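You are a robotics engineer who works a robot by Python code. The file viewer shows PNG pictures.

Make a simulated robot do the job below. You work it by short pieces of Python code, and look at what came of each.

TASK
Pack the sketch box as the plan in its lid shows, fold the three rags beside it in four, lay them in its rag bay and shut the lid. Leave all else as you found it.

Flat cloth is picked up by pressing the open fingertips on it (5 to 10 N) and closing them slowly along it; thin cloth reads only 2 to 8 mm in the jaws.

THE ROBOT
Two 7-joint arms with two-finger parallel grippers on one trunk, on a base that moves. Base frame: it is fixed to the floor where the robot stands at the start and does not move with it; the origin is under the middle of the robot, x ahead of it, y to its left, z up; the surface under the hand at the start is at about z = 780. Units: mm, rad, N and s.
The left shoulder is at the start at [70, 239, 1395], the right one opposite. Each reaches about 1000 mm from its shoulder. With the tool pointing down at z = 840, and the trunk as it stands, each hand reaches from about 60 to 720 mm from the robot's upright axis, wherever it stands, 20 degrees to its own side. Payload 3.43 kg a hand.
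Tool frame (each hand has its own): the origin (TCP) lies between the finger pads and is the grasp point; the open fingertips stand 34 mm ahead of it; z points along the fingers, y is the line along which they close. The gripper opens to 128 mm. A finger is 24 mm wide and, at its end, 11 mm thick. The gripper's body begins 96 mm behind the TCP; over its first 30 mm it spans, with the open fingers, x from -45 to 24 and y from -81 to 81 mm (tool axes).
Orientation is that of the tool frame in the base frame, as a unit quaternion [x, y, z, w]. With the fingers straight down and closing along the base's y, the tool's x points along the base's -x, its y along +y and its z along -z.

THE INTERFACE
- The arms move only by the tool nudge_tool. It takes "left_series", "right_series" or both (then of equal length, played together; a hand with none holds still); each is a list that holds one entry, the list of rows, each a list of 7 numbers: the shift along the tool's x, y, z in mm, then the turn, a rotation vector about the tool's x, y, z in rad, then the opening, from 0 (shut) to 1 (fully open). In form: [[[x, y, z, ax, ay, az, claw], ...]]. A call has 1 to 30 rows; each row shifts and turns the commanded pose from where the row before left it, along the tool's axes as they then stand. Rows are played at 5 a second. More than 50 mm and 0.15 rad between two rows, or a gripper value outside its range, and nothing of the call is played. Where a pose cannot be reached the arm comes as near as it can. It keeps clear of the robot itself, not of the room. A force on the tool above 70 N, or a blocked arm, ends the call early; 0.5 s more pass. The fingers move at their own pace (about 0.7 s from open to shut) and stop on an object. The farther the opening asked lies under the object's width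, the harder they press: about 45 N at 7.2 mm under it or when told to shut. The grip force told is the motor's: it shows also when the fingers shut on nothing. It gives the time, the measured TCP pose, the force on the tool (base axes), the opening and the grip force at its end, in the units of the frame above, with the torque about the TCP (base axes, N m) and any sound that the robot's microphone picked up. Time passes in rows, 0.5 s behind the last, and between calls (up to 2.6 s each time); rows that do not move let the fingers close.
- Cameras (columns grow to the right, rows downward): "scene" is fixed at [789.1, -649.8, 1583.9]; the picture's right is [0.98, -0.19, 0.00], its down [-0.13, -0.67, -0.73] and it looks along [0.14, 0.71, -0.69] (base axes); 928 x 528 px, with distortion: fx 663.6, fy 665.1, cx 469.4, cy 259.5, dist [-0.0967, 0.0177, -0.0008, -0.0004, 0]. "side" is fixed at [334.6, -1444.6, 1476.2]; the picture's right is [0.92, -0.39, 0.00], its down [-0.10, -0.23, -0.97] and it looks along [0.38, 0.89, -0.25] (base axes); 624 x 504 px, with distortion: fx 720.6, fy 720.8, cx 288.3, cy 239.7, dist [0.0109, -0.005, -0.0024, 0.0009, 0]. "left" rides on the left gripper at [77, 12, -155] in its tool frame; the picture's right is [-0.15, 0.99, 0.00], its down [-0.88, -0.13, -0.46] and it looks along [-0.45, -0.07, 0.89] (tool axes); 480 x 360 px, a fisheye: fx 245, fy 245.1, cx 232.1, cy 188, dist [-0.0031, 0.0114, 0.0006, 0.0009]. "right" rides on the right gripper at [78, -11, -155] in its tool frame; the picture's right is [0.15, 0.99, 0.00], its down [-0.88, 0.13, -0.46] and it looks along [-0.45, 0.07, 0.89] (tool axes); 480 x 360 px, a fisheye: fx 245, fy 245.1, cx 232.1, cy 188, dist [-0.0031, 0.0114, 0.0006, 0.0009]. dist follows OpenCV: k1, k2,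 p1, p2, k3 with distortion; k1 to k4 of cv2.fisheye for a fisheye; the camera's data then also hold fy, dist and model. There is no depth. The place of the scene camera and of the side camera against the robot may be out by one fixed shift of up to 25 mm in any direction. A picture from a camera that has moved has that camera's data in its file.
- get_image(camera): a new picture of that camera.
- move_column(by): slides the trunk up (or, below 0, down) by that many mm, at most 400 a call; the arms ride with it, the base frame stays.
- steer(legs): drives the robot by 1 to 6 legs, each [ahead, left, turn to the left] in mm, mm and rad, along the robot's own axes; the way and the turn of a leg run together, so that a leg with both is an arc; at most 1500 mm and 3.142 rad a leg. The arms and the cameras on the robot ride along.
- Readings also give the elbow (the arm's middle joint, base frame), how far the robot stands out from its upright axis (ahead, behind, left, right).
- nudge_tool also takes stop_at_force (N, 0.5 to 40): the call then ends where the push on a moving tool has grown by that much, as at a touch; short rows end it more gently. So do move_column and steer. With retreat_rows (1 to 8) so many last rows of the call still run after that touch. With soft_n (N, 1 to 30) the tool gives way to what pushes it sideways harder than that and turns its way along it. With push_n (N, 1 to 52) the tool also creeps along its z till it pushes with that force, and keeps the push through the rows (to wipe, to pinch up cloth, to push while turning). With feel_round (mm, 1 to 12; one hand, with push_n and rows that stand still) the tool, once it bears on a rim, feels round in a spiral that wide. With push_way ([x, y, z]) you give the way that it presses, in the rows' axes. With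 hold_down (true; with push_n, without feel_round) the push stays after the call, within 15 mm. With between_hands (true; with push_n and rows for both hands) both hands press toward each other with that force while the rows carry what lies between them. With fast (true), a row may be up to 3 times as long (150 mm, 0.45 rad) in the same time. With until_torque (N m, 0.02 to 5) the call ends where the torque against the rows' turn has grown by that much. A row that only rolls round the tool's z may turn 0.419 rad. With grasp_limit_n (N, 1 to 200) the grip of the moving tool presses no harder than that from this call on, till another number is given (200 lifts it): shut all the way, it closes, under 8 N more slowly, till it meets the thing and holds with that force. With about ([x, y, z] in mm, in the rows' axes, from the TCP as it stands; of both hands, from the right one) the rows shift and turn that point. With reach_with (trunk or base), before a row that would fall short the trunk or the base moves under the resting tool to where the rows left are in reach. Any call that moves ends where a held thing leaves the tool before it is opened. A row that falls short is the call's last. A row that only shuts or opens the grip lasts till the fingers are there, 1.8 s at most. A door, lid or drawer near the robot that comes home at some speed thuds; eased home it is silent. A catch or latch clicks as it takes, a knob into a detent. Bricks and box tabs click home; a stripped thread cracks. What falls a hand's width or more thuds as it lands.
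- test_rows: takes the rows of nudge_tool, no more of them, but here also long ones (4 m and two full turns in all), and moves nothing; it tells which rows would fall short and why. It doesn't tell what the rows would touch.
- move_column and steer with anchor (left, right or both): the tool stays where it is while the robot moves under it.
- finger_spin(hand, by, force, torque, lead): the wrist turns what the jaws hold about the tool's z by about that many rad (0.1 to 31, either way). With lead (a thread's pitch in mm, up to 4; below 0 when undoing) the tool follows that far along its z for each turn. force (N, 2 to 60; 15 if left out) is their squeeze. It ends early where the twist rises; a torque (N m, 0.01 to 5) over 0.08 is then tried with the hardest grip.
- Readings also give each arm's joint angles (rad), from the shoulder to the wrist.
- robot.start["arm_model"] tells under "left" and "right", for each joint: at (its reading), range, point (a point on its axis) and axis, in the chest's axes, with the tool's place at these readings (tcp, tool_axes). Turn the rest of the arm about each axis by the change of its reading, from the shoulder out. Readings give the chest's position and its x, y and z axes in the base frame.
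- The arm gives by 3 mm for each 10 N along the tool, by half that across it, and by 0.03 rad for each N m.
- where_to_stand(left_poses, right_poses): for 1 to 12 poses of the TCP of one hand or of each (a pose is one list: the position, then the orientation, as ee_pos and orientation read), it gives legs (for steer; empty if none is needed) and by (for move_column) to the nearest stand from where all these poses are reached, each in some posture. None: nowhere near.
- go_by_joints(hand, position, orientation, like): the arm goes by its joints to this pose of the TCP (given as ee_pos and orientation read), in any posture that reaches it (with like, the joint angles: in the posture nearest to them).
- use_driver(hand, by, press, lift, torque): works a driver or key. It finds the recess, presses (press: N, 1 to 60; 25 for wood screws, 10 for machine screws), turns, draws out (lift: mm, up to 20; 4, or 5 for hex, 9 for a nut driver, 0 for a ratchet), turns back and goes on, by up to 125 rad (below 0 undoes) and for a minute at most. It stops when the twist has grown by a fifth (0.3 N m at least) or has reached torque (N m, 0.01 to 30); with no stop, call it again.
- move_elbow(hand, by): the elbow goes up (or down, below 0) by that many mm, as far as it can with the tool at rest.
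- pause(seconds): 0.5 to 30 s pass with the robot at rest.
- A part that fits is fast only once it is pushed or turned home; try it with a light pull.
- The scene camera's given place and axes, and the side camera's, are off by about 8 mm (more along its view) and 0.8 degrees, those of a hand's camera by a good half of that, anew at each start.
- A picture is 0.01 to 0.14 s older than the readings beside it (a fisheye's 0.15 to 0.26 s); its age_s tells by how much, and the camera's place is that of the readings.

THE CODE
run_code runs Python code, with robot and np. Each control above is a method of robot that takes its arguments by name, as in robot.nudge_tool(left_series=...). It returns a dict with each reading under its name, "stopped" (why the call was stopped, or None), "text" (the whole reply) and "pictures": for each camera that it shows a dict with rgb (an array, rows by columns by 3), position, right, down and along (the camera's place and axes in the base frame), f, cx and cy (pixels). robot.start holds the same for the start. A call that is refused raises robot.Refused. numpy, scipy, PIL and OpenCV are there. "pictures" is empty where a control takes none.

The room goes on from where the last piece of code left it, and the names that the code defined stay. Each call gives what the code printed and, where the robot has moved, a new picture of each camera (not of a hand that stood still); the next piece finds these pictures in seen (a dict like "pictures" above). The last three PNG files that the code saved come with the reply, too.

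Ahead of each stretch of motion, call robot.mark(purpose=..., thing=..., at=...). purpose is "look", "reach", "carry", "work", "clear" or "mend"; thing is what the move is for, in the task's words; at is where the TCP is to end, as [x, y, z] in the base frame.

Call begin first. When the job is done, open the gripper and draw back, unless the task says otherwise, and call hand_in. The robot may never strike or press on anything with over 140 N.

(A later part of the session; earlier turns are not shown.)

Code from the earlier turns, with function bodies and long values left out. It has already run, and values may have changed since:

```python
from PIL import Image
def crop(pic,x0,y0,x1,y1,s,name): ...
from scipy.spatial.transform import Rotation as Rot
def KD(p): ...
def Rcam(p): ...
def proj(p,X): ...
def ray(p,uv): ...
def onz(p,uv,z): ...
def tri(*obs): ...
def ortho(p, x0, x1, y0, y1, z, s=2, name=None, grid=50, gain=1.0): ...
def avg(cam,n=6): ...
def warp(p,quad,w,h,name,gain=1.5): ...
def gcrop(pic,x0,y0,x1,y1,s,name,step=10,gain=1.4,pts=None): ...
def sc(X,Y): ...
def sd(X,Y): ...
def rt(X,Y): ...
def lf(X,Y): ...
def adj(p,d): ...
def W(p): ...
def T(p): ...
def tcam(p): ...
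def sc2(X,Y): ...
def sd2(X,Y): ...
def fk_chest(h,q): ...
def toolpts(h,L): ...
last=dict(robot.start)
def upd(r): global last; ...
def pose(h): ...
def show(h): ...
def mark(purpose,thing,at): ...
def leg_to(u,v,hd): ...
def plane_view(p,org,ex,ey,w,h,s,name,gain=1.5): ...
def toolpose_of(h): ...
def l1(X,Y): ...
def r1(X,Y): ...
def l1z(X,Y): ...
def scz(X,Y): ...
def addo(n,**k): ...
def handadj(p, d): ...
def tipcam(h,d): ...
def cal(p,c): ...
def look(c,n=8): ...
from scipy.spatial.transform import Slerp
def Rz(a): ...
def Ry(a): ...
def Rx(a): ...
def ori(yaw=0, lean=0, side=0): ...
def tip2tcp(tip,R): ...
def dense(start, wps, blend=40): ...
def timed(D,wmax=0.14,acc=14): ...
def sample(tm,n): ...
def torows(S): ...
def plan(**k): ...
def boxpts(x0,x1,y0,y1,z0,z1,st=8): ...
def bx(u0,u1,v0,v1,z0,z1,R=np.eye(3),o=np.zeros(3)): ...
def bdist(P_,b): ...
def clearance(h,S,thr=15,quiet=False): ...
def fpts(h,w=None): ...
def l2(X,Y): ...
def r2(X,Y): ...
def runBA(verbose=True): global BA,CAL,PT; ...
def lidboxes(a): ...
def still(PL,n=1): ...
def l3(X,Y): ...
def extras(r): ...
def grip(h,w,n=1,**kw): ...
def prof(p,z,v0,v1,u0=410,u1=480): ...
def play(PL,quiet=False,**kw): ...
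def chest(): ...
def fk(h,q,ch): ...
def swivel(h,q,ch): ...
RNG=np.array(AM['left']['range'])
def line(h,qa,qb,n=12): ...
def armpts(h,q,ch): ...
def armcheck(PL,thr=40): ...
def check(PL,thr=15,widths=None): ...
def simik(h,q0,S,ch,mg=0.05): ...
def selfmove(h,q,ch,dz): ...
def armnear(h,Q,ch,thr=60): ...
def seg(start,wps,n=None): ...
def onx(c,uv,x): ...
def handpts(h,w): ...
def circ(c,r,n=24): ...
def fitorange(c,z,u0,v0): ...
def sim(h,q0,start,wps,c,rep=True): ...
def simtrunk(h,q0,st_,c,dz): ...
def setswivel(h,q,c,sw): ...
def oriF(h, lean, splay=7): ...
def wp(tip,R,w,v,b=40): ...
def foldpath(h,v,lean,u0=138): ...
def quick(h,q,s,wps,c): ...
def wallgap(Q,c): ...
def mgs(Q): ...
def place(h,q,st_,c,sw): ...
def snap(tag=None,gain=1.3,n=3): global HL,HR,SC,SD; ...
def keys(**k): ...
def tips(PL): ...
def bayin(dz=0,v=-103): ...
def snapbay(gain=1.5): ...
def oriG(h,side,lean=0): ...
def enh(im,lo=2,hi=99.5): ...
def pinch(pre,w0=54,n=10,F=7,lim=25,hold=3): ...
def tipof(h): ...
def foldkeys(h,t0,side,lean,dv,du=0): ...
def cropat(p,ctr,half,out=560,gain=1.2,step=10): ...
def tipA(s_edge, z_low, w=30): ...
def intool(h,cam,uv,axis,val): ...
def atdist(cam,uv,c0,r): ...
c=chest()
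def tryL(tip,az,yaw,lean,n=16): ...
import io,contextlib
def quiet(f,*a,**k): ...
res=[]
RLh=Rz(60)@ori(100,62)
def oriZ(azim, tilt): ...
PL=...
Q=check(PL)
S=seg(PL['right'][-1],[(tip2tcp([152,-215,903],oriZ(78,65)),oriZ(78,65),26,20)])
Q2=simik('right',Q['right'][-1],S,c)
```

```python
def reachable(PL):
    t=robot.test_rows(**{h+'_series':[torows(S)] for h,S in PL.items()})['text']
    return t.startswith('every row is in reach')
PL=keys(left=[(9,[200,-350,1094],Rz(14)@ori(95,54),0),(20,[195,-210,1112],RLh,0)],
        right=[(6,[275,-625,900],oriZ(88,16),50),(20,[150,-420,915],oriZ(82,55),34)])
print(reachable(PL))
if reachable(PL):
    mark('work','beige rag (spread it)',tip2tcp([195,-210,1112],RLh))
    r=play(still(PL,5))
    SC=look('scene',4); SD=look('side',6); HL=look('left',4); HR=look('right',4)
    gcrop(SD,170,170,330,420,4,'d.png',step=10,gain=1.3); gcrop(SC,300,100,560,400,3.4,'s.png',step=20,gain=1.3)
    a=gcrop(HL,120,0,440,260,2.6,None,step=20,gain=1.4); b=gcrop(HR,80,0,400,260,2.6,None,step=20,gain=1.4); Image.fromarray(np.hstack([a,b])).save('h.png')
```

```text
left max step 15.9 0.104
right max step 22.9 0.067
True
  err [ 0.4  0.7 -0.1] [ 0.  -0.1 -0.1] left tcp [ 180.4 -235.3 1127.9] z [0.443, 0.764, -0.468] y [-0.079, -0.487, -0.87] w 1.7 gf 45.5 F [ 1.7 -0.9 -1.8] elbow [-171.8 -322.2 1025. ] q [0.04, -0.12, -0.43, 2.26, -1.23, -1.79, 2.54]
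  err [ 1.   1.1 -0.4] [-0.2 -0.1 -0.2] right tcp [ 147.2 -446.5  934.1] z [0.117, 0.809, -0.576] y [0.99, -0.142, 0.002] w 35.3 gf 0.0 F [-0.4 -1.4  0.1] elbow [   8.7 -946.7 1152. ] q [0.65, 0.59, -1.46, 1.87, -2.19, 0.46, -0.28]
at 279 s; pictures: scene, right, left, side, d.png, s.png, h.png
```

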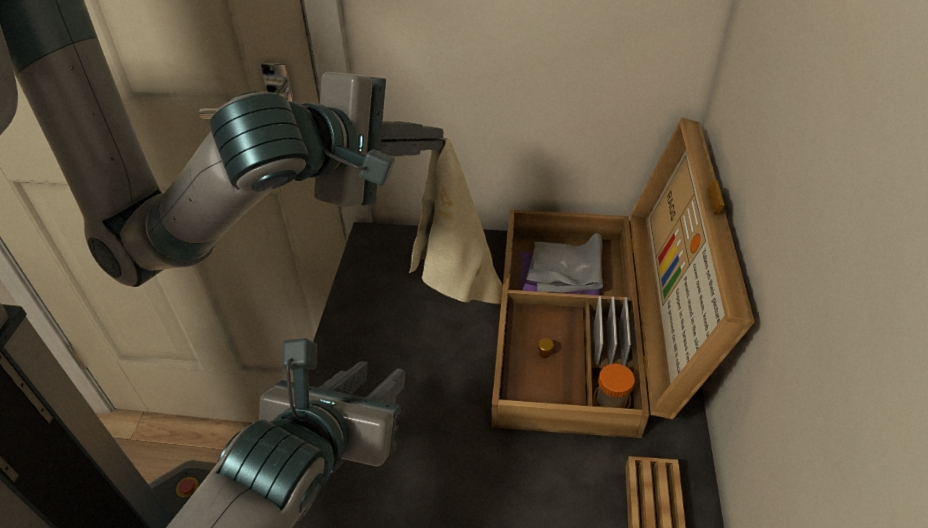

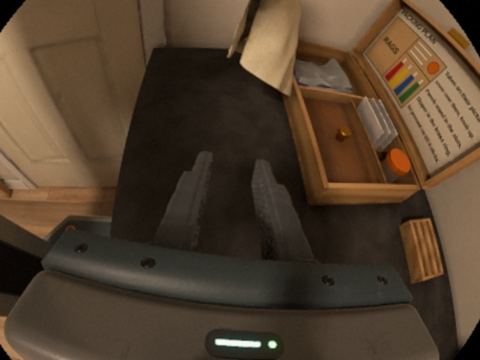

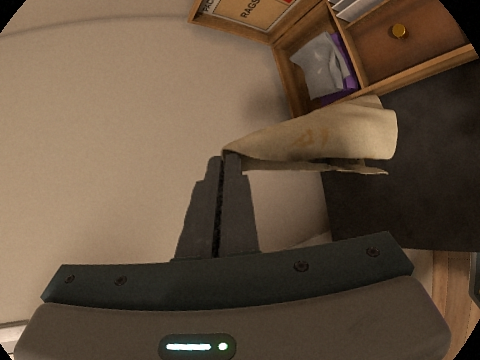

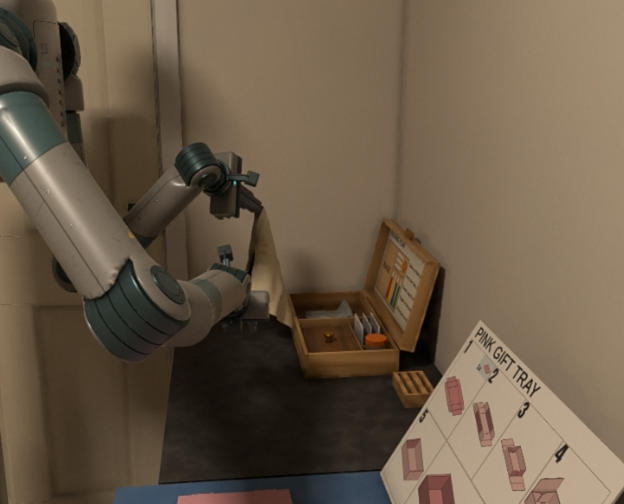

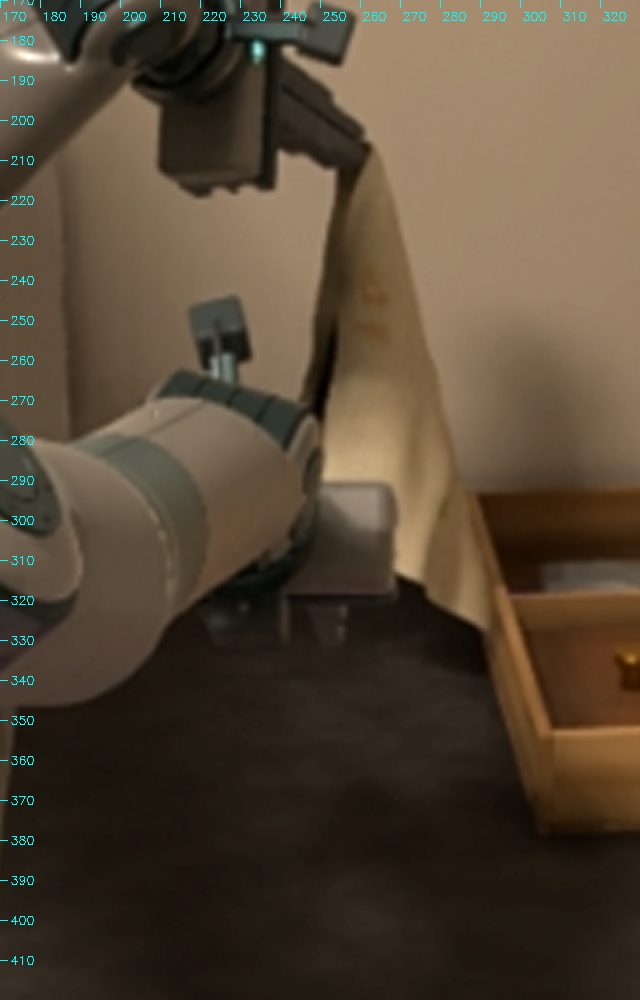

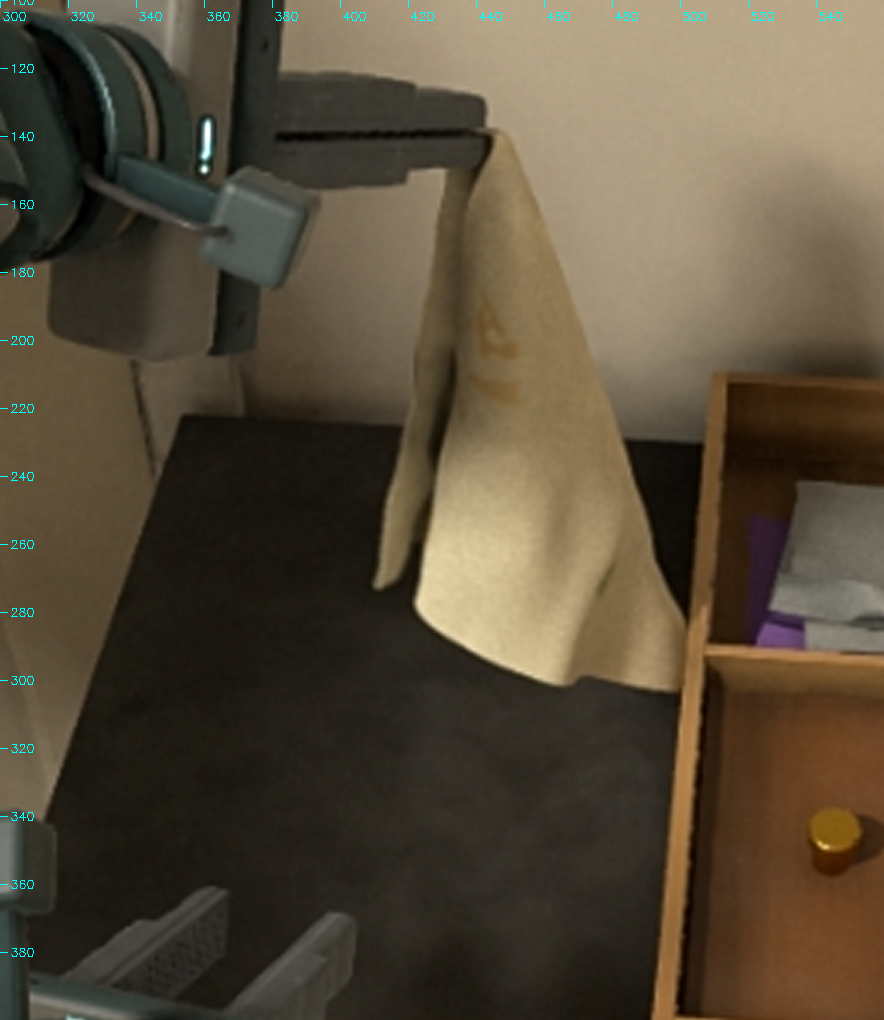

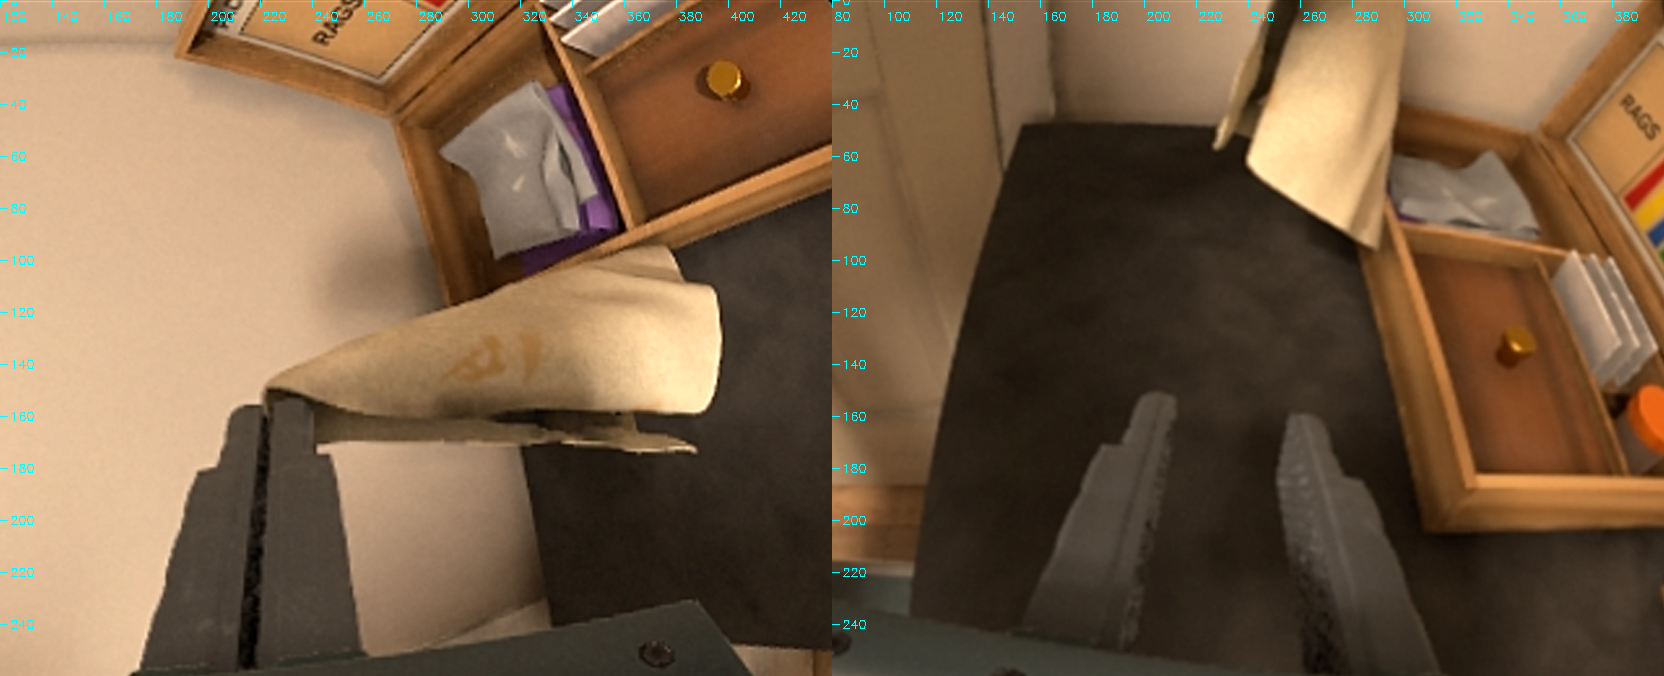

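```python
SC=look('scene',8); HL=look('left',8); HR=look('right',8)
a=gcrop(SC,395,200,465,300,7,None,step=10,gain=1.6); b=gcrop(HR,210,0,280,100,7,None,step=10,gain=1.6); d=gcrop(HL,320,120,405,190,7,None,step=10,gain=1.8)
cv_=np.zeros((700,490*2+595,3),np.uint8); cv_[:,:490]=a; cv_[:,490:980]=b; cv_[:490,980:]=d; Image.fromarray(cv_).save('h.png')
print('Z',tri((SC,(410,273)),(HL,(388,174)),(HR,(227,57))))
print('Ylobe',tri((SC,(422,279)),(HL,(392,157)),(HR,(239.5,62))))
```

```text
Z (array([ 154.3, -234.8,  904.4]), [array([ 0.2, -1.8]), array([ 1., -1.]), array([-0.8,  0.7])])
Ylobe (array([ 172.6, -244.1,  903.1]), [array([ 0.1, -1.6]), array([0.7, 0.5]), array([0.5, 1.1])])
at 279 s; pictures: h.png
```

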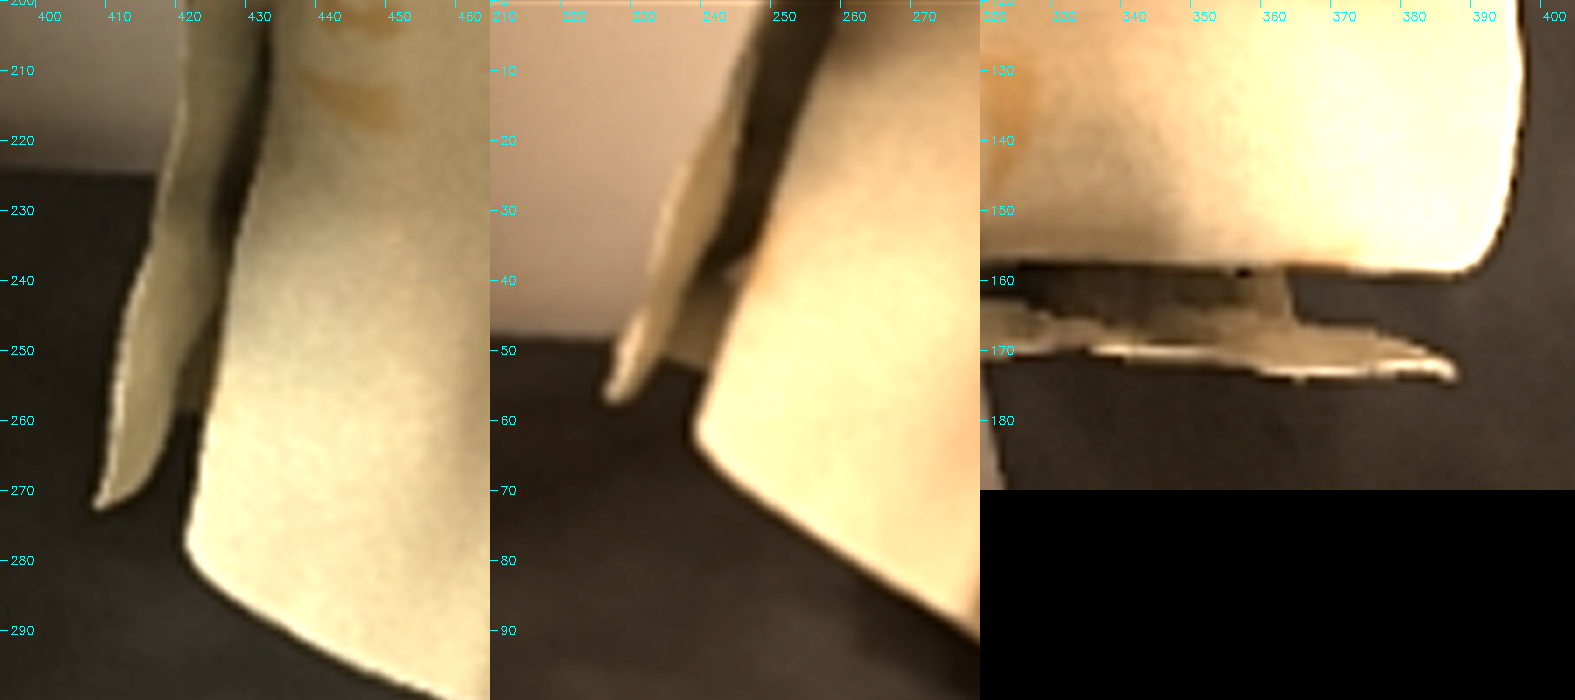

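```python
Zc=np.array([154.3,-234.8,904.4]); RZ=oriZ(86,70)
tipZ=Zc+17*RZ[:,2]+7*RZ[:,0]-4*RZ[:,1]; print(tipZ,RZ)
PL=keys(right=[(10,tipZ-32*RZ[:,2],RZ,21)]); Q=check(PL)
if reachable(PL):
    mark('reach','beige rag (second corner)',tip2tcp(tipZ,RZ))
    r=play(still(PL,2))
    SC=look('scene',6); HL=look('left',6); HR=look('right',6)
    a=gcrop(SC,380,220,465,320,7,None,step=10,gain=1.6); b=gcrop(HR,190,80,290,180,7,None,step=10,gain=1.6,pts=proj(HR,Zc)); d=gcrop(HL,340,120,440,220,7,None,step=10,gain=1.8)
    Image.fromarray(np.hstack([a,b,d])).save('h.png')
```

```text
[ 151.6 -216.2  905.2] [[ 0.   1.   0.1]
 [ 0.3 -0.1  0.9]
 [ 0.9  0.  -0.3]]
right max step 25.0 0.041
right 10 rows; near: {}
  right arm near {} limit margins [1.8, 0.63, 0.74, 0.65, 0.67, 1.54, 2.49] end q [0.84, 0.23, -1.82, 1.5, -1.81, -0.04, -0.5] elbow [  88.1 -800.9 1157.7]
  between arms (56, 10)
every row is in reach
  err [-0.4 -0.8  0.2] [-0.2  0.1  0. ] right tcp [ 146.8 -278.9  927.9] z [0.064, 0.936, -0.345] y [0.998, -0.069, -0.002] w 21.5 gf 0.1 F [ 0.1 -2.  -0.5] elbow [  87.9 -802.3 1155. ] q [0.83, 0.23, -1.81, 1.51, -1.78, -0.03, -0.53]
at 282 s; pictures: scene, right, side, h.png
```

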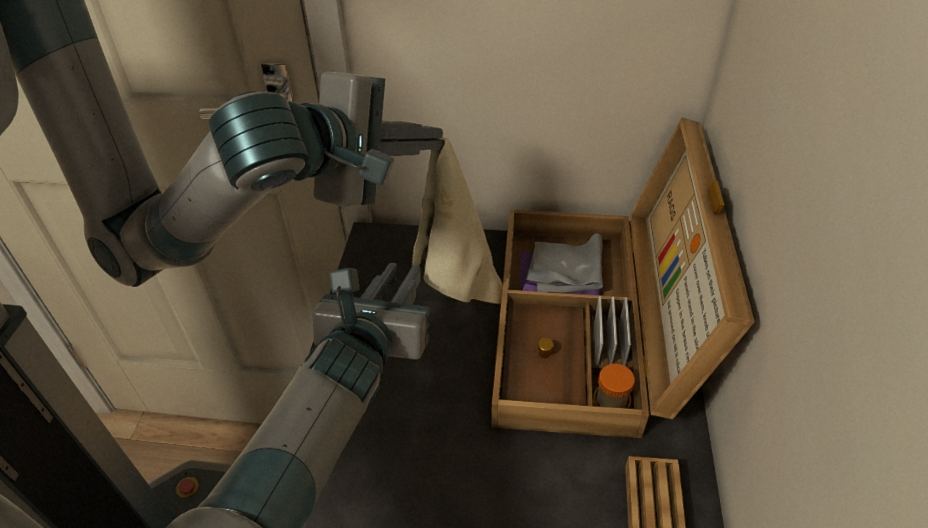

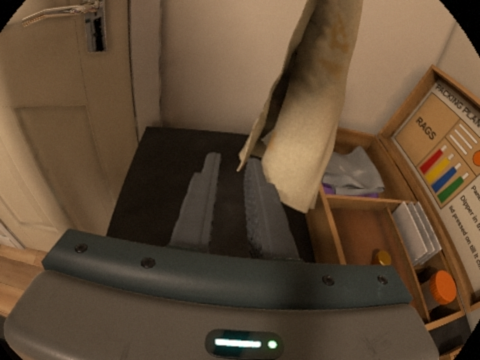

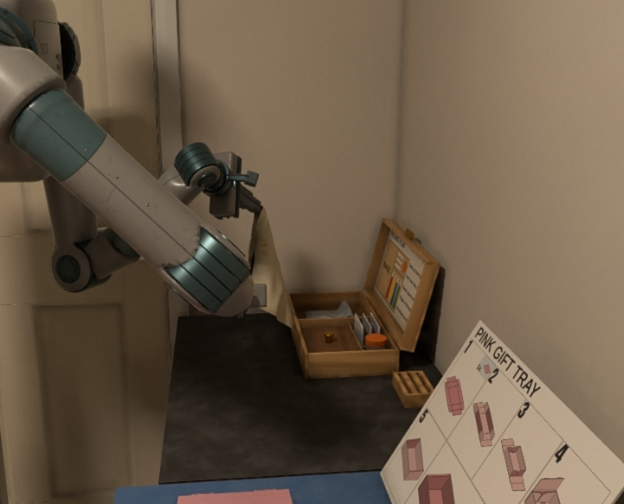

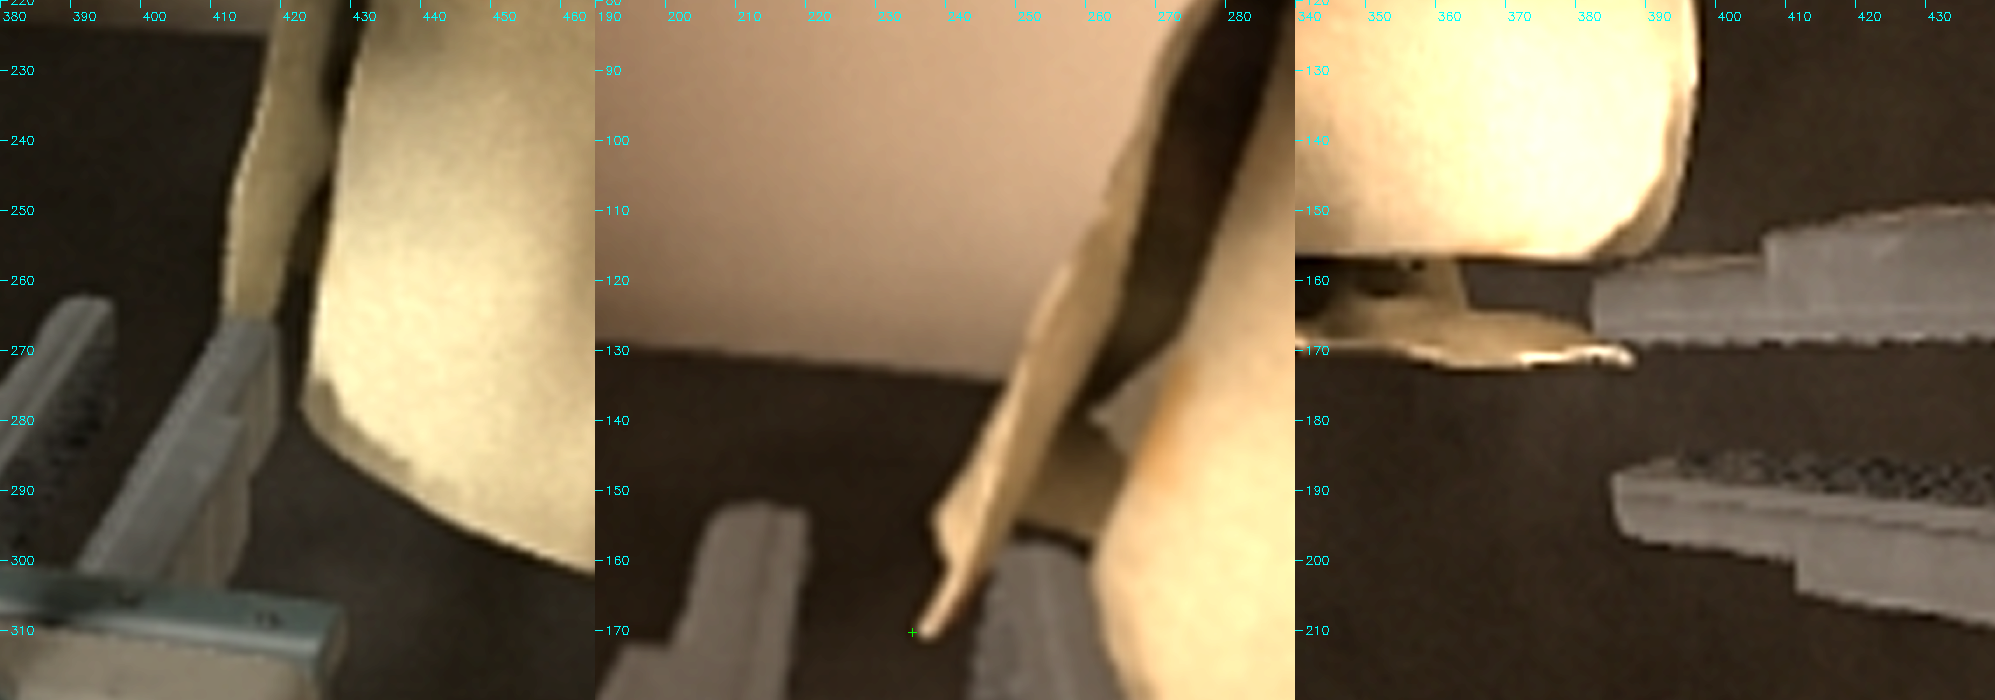

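```python
Z2=tri((HL,(388,171.7)),(HR,(237.3,171))); print(Z2)
p,R=pose('right'); print('corner in tool',R.T@(Z2[0]-p))
for uv in [(241.5,162),(244,154),(248,143)]:
    print(uv,intool('right',HR,uv,2,(R.T@(Z2[0]-p))[2]-2))
print('inner pad tip corners',proj(HR,np.array([p+R@np.array([x,10.7,34]) for x in(12,-12)])),proj(HL,np.array([p+R@np.array([x,y,34]) for x in(12,-12) for y in (10.7,-10.7)])))
```

```text
(array([ 155.9, -233.1,  902.6]), [array([ 0.2, -0.5]), array([-0.6, -0.5])])
corner in tool [-7.7  5.9 52.2]
(241.5, 162) [ 2.   8.7 50.2]
(244, 154) [ 9.8  9.7 50.2]
(248, 143) [20.3 11.4 50.2]
inner pad tip corners [[246.5 158.1]
 [241.7 184.2]] [[385.9 169.7]
 [387.9 187.5]
 [399.3 166.7]
 [401.2 183.9]]
at 282 s; pictures: none, as the robot has not moved
```

```python
p,R=pose('right'); t0=tipof('right')
RZ2=R@Rot.from_euler('z',12,degrees=True).as_matrix()
PL=keys(right=[(2,t0+5*R[:,2]+2*R[:,1]-1*R[:,0],RZ2,21),(7,t0+35*R[:,2]+2.5*R[:,1]-1*R[:,0],RZ2,21)]); Q=check(PL)
if reachable(PL):
    r=play(still(PL,1))
    SC=look('scene',6); HL=look('left',6); HR=look('right',6)
    a=gcrop(SC,380,220,465,320,7,None,step=10,gain=1.6); b=gcrop(HR,190,110,290,210,7,None,step=10,gain=1.6); d=gcrop(HL,330,120,430,220,7,None,step=10,gain=1.8)
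    Image.fromarray(np.hstack([a,b,d])).save('h.png')
```

```text
right max step 8.1 0.105
right 7 rows; near: {}
  right arm near {} limit margins [1.98, 0.52, 0.61, 1.01, 1.08, 1.86, 2.47] end q [0.9, 0.12, -1.95, 1.4, -1.72, -0.15, -0.26] elbow [ 107.1 -756.2 1172.6]
  between arms (51, 5)
every row is in reach
  err [ 0.5  0.9 -0.1] [ 0.4 -0.1 -0. ] right tcp [ 152.1 -245.7  914.8] z [0.065, 0.939, -0.338] y [0.971, -0.138, -0.197] w 21.5 gf 0.1 F [-0.6 -1.9  0.5] elbow [ 109. -755. 1172.] q [0.91, 0.12, -1.96, 1.39, -1.77, -0.16, -0.22]
at 284 s; pictures: scene, right, side, h.png
```

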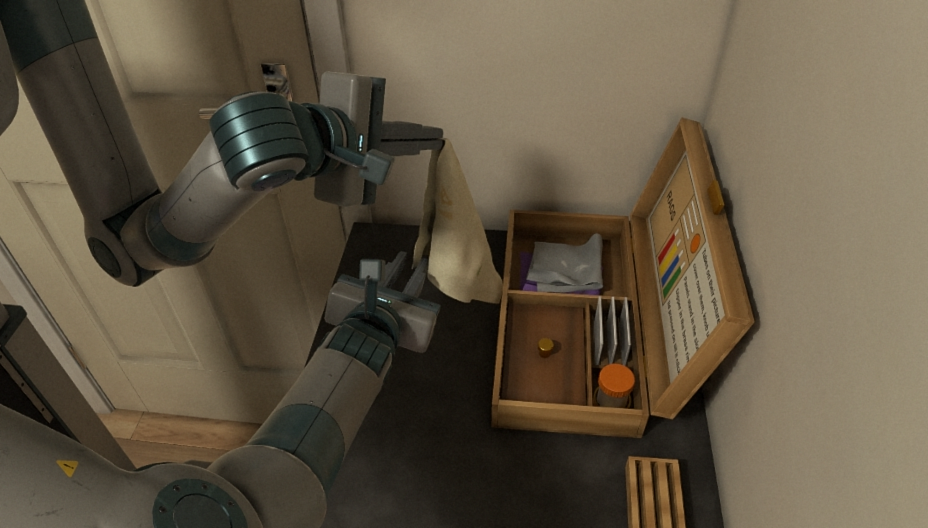

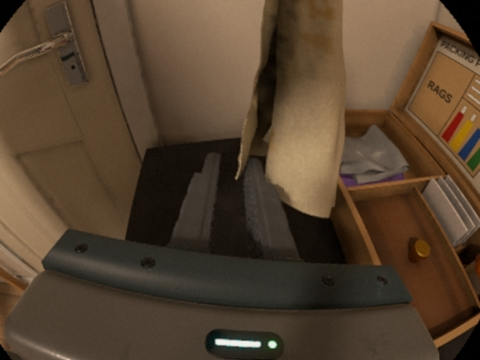

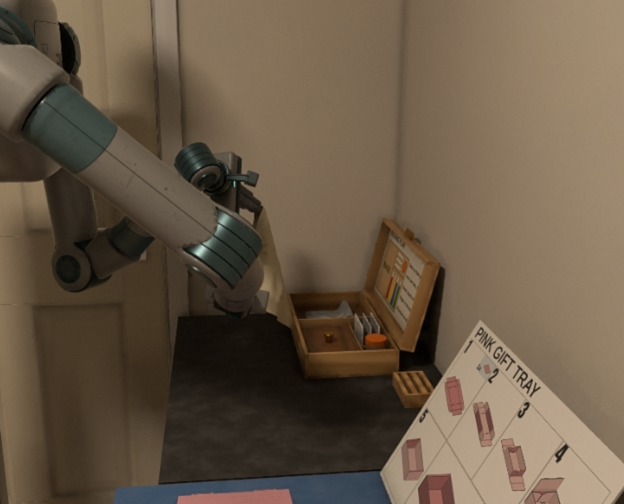

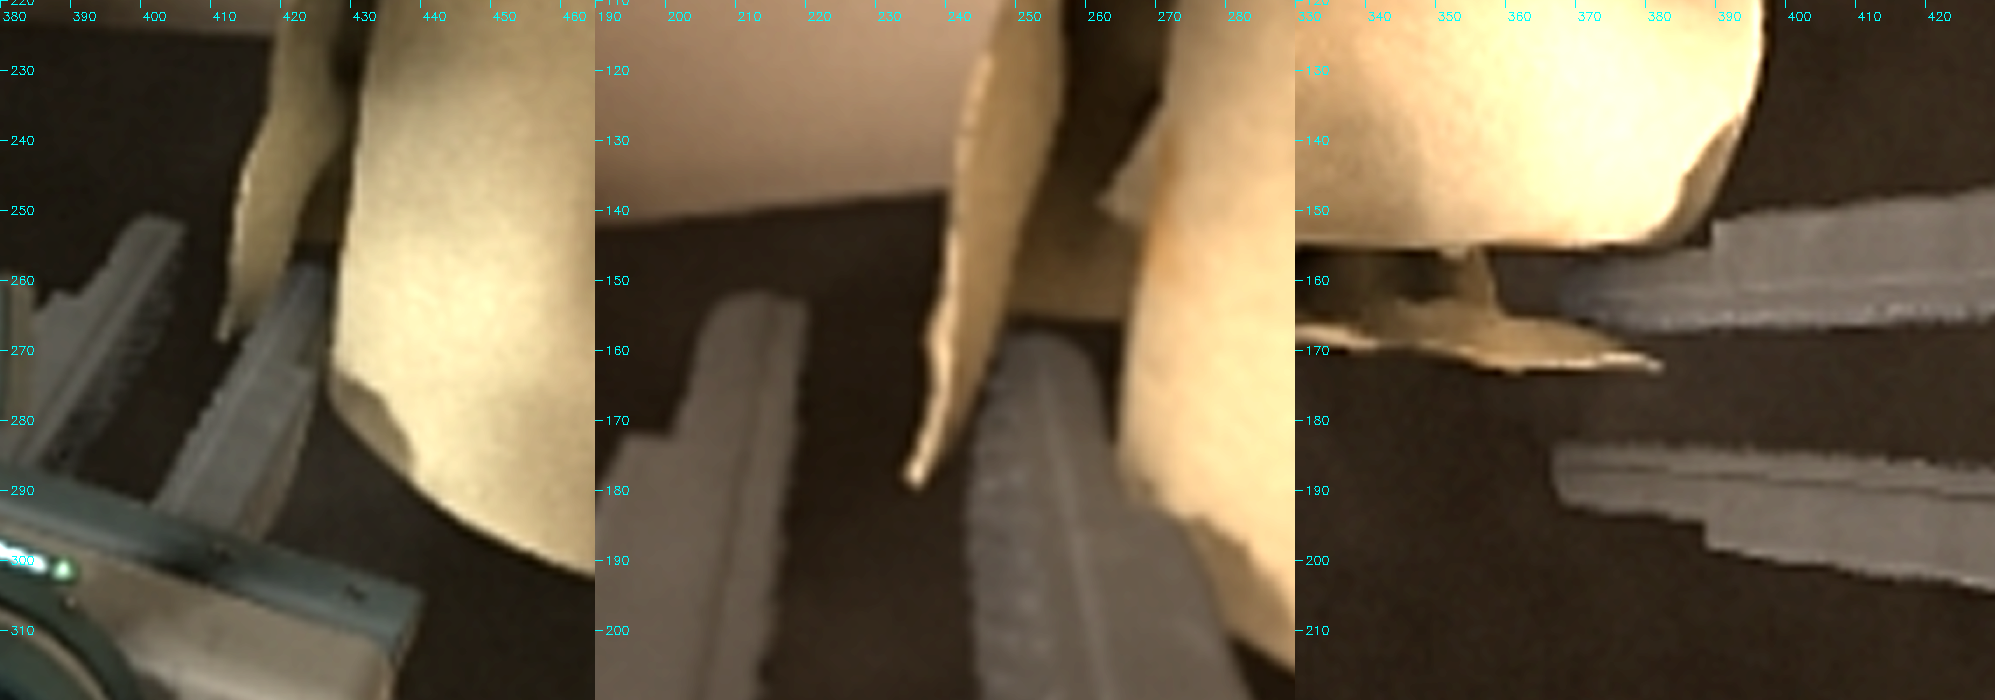

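```python
Z3=tri((HL,(382.3,172.3)),(HR,(235.7,179.5)),(SC,(411.5,268.5))); print(Z3)
p,R=pose('right'); zt=R.T@(Z3[0]-p); print('corner in tool',zt)
```

```text
(array([ 155.5, -223.4,  900.5]), [array([0.7, 0. ]), array([-1.3,  0.8]), array([ 1.1, -1. ])])
corner in tool [-5.4  3.1 26. ]
at 284 s; pictures: none, as the robot has not moved
```

```python
t0=tipof('right')
PL=keys(right=[(3,t0+15*R[:,2]-1.5*R[:,1],R,19),(6,t0+16*R[:,2]-1*R[:,1],R,0)])
r=play(still(PL,3),grasp_limit_n=35)
SC=look('scene',6); HL=look('left',6); HR=look('right',6)
a=gcrop(SC,380,220,465,320,7,None,step=10,gain=1.6); b=gcrop(HR,190,110,290,210,7,None,step=10,gain=1.6); d=gcrop(HL,330,120,430,220,7,None,step=10,gain=1.8)
Image.fromarray(np.hstack([a,b,d])).save('h.png')
```

```text
right max step 7.1 0.0
  err [-0.4  0.4  0. ] [0.  0.3 0.1] right tcp [ 151.7 -230.1  909.6] z [0.061, 0.939, -0.338] y [0.97, -0.136, -0.202] w 1.9 gf 45.4 F [ 0.3 -1.7  0.3] elbow [ 112.4 -735.2 1174. ] q [0.92, 0.07, -2.0, 1.34, -1.78, -0.19, -0.17]
at 291 s; pictures: scene, right, side, h.png
```

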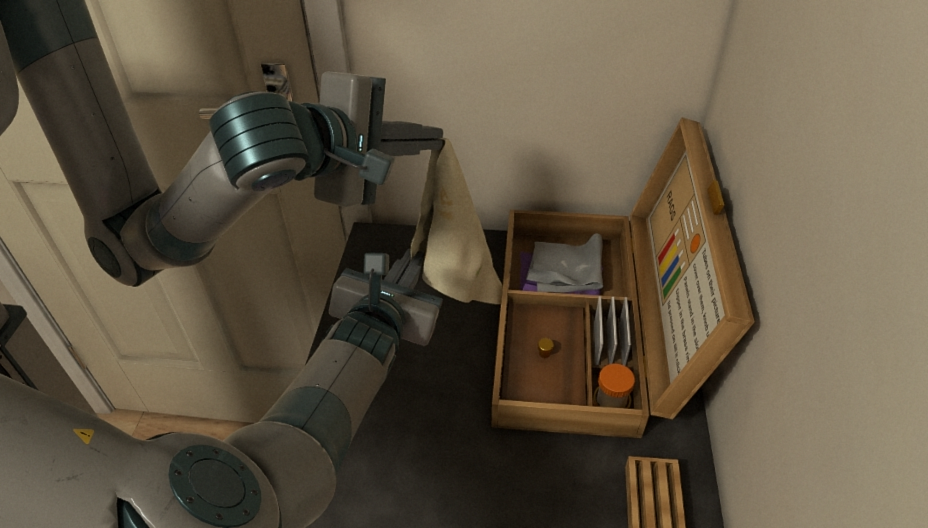

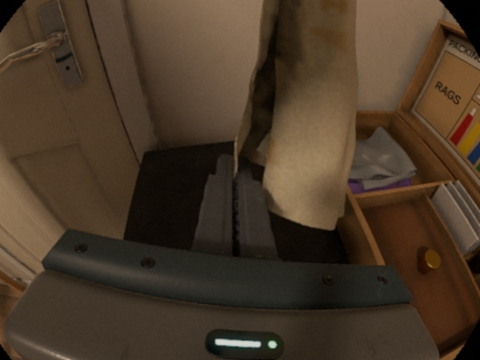

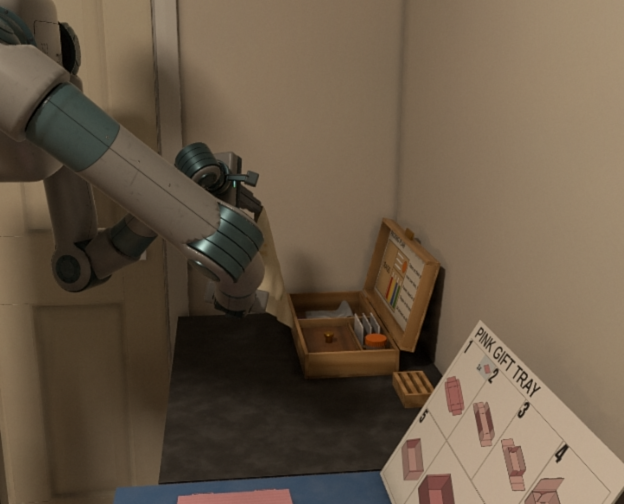

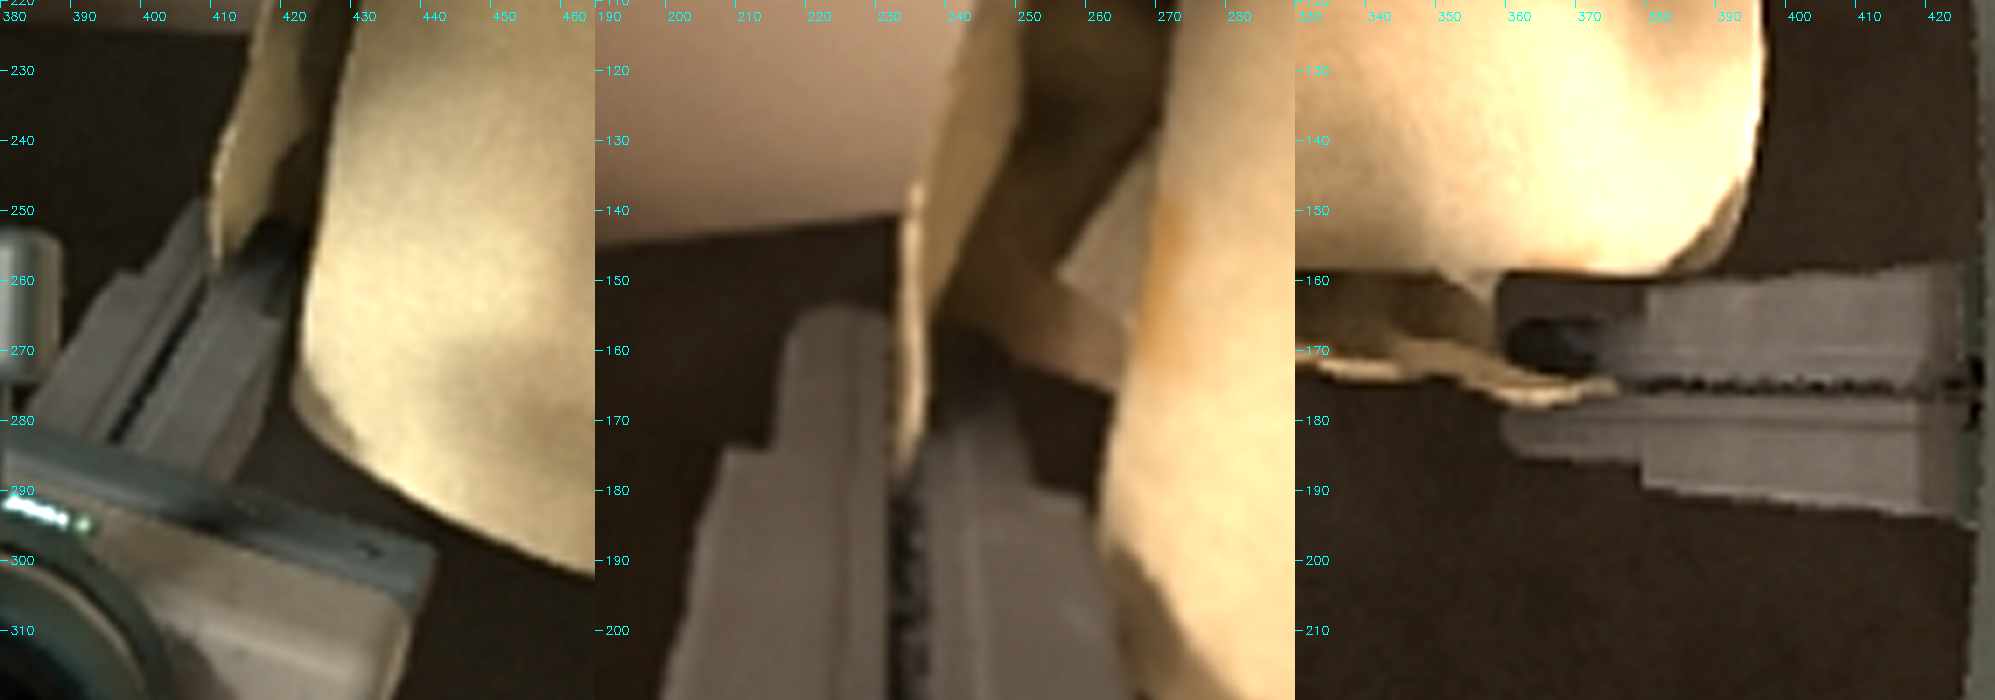

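```python
EL=np.array([-8.,0,36]); ER=np.array([12.,0,13])
def exits(pl,Rl,pr,Rr): return pl+Rl@EL, pr+Rr@ER
a_,b_=exits(*pose('left'),*pose('right')); print(a_,b_,np.linalg.norm(a_-b_))
zi=np.array([0,-.707,-.707]); xi=np.array([0,.707,-.707]); Rid=np.c_[xi,np.cross(zi,xi),zi]
def mism(R): return np.degrees(np.arccos(np.clip(R[:,0]@xi,-1,1)))
def spread(pl_end,Rl_end,Rr_end,L1=190,n=28,azE=270,delay=0.25,L0=None,pw=1.0):
    pl,Rl=pose('left'); pr,Rr=pose('right'); a,b=exits(pl,Rl,pr,Rr); d0=(b-a); L0=np.linalg.norm(d0); d0/=L0
    d1=np.array([np.cos(np.radians(azE)),np.sin(np.radians(azE)),0]); ax=np.cross(d0,d1); ang=np.arccos(d0@d1); ax/=np.linalg.norm(ax)
    sl=Slerp([0,1],Rot.from_matrix([Rl,Rl_end])); sr=Slerp([0,1],Rot.from_matrix([Rr,Rr_end])); sm=lambda x:(lambda y:y*y*(3-2*y))(np.clip(x,0,1))
    PL={'left':[],'right':[]}
    for i in range(n+1):
        t=i/n; f=sm(t/0.85); g=sm((t-delay)/(1-delay)); e=sm(t)
        ai=a+(np.array(pl_end)-a)*e; Li=L0+(L1-L0)*sm(t/0.3); bi=ai+Rot.from_rotvec(ax*ang*g).apply(d0)*Li
        Rli=sl(f).as_matrix(); Rri=sr(g**pw).as_matrix()
        PL['left'].append((ai-Rli@EL,Rli,0.)); PL['right'].append((bi-Rri@ER,Rri,0.))
    return PL
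c=chest()
for pl_end,az,yaw,lean,tl_ in [([200,-170,1045],0,190,42,10),([200,-170,1045],-20,210,42,10),([200,-240,1045],-20,200,42,10),([200,-170,1045],-30,225,50,10)]:
    Rle=Rz(az)@ori(yaw,lean); print('---',pl_end,az,yaw,lean,'mismatch',mism(Rle).round())
    PL=spread(pl_end,Rle,oriZ(90,tl_)); Q=check(PL); print(wallgap(Q['left'],c))
```

```text
[ 188.6 -203.8 1109.6] [ 155.3 -214.1  916.2] 196.42465094130478
--- [200, -170, 1045] 0 190 42 mismatch 110.0
left 28 rows; near: {}
right 28 rows; near: {}
  left arm near {} limit margins [1.2, 0.18, 2.05, -0.03, 1.63, 0.17, 0.18] end q [0.06, -0.22, 0.51, 2.49, 0.16, -1.79, 2.82] elbow [-170.2 -333.5 1027.3]
  right arm near {} limit margins [1.7, 0.44, 0.53, 0.74, 0.72, 0.66, 2.64] end q [1.27, 0.12, -1.64, 1.74, -1.9, 1.35, 0.07] elbow [ 186.7 -751.8 1317.9]
  between arms (50, 0)
left hand would fall short: row 18 (row 18: joint 4 at its end (1 is at the shoulder); short by 5.0 mm and 0.052 rad; another posture of the arm reaches the last pose; with reach_with the robot looks for a place from which the rows are in reach)
128
--- [200, -170, 1045] -20 210 42 mismatch 103.0
left 28 rows; near: {}
right 28 rows; near: {}
  left arm near {} limit margins [1.2, 0.11, 1.92, -0.02, 1.63, -0.02, -0.01] end q [0.11, -0.1, 0.64, 2.39, 0.49, -1.95, 2.95] elbow [-148.  -278.5 1023.9]
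  right arm near {} limit margins [1.7, 0.44, 0.53, 0.74, 0.72, 0.66, 2.64] end q [1.27, 0.12, -1.64, 1.74, -1.9, 1.35, 0.07] elbow [ 186.7 -751.8 1317.9]
  between arms (50, 0)
left hand would fall short: row 15, 18, 19, 20, 21 (row 15: joint 4, 6 at its end (1 is at the shoulder); short by 6.0 mm and 0.087 rad; another posture of the arm reaches the last pose; with reach_with the robot looks for a place from which the rows are in reach)
65
--- [200, -240, 1045] -20 200 42 mismatch 113.0
left 28 rows; near: {}
right 28 rows; near: {}
  left arm near {} limit margins [1.2, 0.08, 1.99, -0.03, 1.63, 0.03, 0.34] end q [0.13, -0.32, 0.57, 2.47, 0.27, -1.94, 2.66] elbow [-143.3 -374.8 1041.6]
  right arm near {} limit margins [1.66, 0.47, 0.53, 0.63, 0.75, 0.71, 2.65] end q [1.31, 0.28, -1.69, 1.87, -1.89, 1.3, 0.06] elbow [ 182.6 -820.  1333.7]
  between arms (50, 0)
left hand would fall short: row 17 (row 17: joint 4 at its end (1 is at the shoulder); short by 3.0 mm and 0.07 rad; another posture of the arm reaches the last pose; with reach_with the robot looks for a place from which the rows are in reach)
135
--- [200, -170, 1045] -30 225 50 mismatch 96.0
left 28 rows; near: {}
right 28 rows; near: {}
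  left arm near {'wallL': (22, 28)} limit margins [1.2, 0.1, 1.76, -0.03, 1.63, -0.05, -0.01] end q [0.13, -0.11, 0.81, 2.3, 0.73, -1.96, 3.0] elbow [-142.6 -280.4 1025. ]
  right arm near {} limit margins [1.7, 0.44, 0.53, 0.74, 0.72, 0.66, 2.64] end q [1.27, 0.12, -1.64, 1.74, -1.9, 1.35, 0.07] elbow [ 186.7 -751.8 1317.9]
  between arms (50, 0)
left hand would fall short: row 12, 13, 14, 15, 16, 17, 18, 19, 20, 21, 22, 23 (row 12: joint 4, 6 at its end (1 is at the shoulder); short by 6.0 mm and 0.105 rad; another posture of the arm reaches the last pose; with reach_with the robot looks for a place from which the rows are in reach)
22
at 291 s; pictures: scene, side
```

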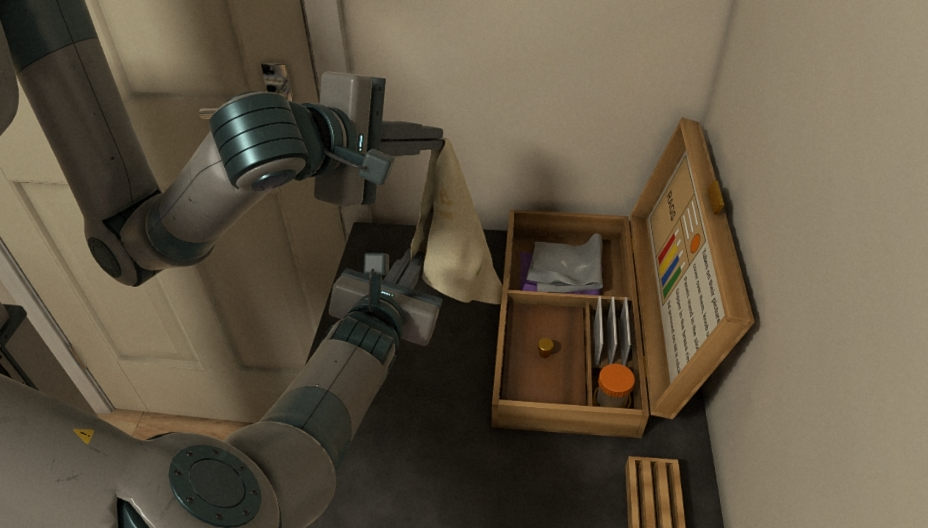

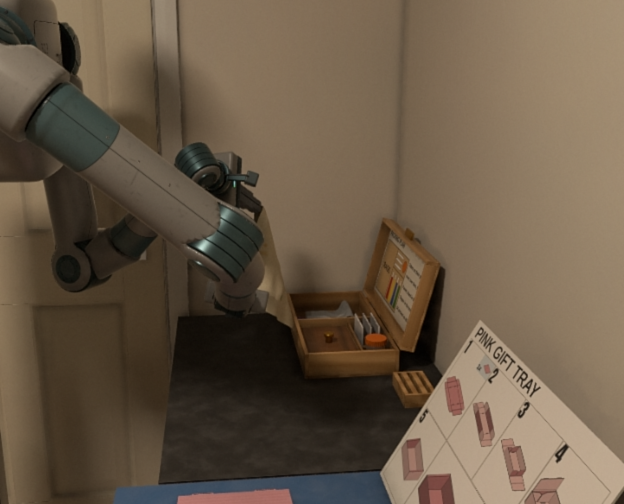

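```python
def spread(pl_end,Rl_end,Rr_end,L1=190,n=28,azE=270,delay=0.25,pfin=0.7):
    pl,Rl=pose('left'); pr,Rr=pose('right'); a,b=exits(pl,Rl,pr,Rr); d0=(b-a); L0=np.linalg.norm(d0); d0/=L0
    d1=np.array([np.cos(np.radians(azE)),np.sin(np.radians(azE)),0]); ax=np.cross(d0,d1); ang=np.arccos(d0@d1); ax/=np.linalg.norm(ax)
    sl=Slerp([0,1],Rot.from_matrix([Rl,Rl_end])); sr=Slerp([0,1],Rot.from_matrix([Rr,Rr_end])); sm=lambda x:(lambda y:y*y*(3-2*y))(np.clip(x,0,1))
    PL={'left':[],'right':[]}
    for i in range(n+1):
        t=i/n; f=sm(t/0.9); g=sm((t-delay)/(1-delay)); e=sm(t/pfin)
        ai=a+(np.array(pl_end)-a)*e; Li=L0+(L1-L0)*sm(t/0.3); bi=ai+Rot.from_rotvec(ax*ang*g).apply(d0)*Li
        Rli=sl(f).as_matrix(); Rri=sr(g).as_matrix()
        PL['left'].append((ai-Rli@EL,Rli,0.)); PL['right'].append((bi-Rri@ER,Rri,0.))
    return PL
for pl_end,az,yaw,lean,tl_,dl in [([228,-230,1040],-5,188,42,10,0.05),([228,-230,1040],-15,200,44,10,0.05),([228,-230,1040],0,180,42,10,0.05)]:
    Rle=Rz(az)@ori(yaw,lean); print('---',pl_end,az,yaw,lean,'mismatch',mism(Rle).round())
    PL=spread(pl_end,Rle,oriZ(90,tl_),delay=dl); Q=check(PL); print(wallgap(Q['left'],c), min(s[0][2] for s in PL['right']))
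```

```text
--- [228, -230, 1040] -5 188 42 mismatch 115.0
left 28 rows; near: {}
right 28 rows; near: {}
  left arm near {} limit margins [1.19, 0.17, 2.13, 0.08, 1.63, 0.22, 0.17] end q [0.04, -0.23, 0.32, 2.44, 0.09, -1.73, 2.84] elbow [-174.4 -341.8 1028.4]
  right arm near {} limit margins [1.56, 0.47, 0.56, 0.74, 0.86, 0.85, 2.7] end q [1.41, 0.23, -1.82, 1.77, -1.79, 1.16, 0.01] elbow [ 195.  -800.4 1372.2]
  between arms (50, 0)
every row is in reach
173 900.114512188664
--- [228, -230, 1040] -15 200 44 mismatch 111.0
left 28 rows; near: {}
right 28 rows; near: {}
  left arm near {} limit margins [1.2, 0.15, 2.09, 0.08, 1.63, 0.21, 0.18] end q [0.08, -0.25, 0.47, 2.41, 0.27, -1.79, 2.82] elbow [-158.7 -346.4 1031.6]
  right arm near {} limit margins [1.56, 0.47, 0.56, 0.74, 0.86, 0.85, 2.7] end q [1.41, 0.23, -1.82, 1.77, -1.79, 1.16, 0.01] elbow [ 195.  -800.4 1372.2]
  between arms (50, 0)
every row is in reach
139 900.114512188664
--- [228, -230, 1040] 0 180 42 mismatch 118.0
left 28 rows; near: {}
right 28 rows; near: {}
  left arm near {} limit margins [1.16, 0.2, 2.13, 0.07, 1.63, 0.22, 0.17] end q [0.01, -0.2, 0.24, 2.44, 0.01, -1.7, 2.83] elbow [-185.2 -332.9 1025.6]
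  right arm near {} limit margins [1.56, 0.47, 0.56, 0.74, 0.86, 0.85, 2.7] end q [1.41, 0.23, -1.82, 1.77, -1.79, 1.16, 0.01] elbow [ 195.  -800.4 1372.2]
  between arms (50, 0)
every row is in reach
190 900.114512188664
at 291 s; pictures: scene, side
```

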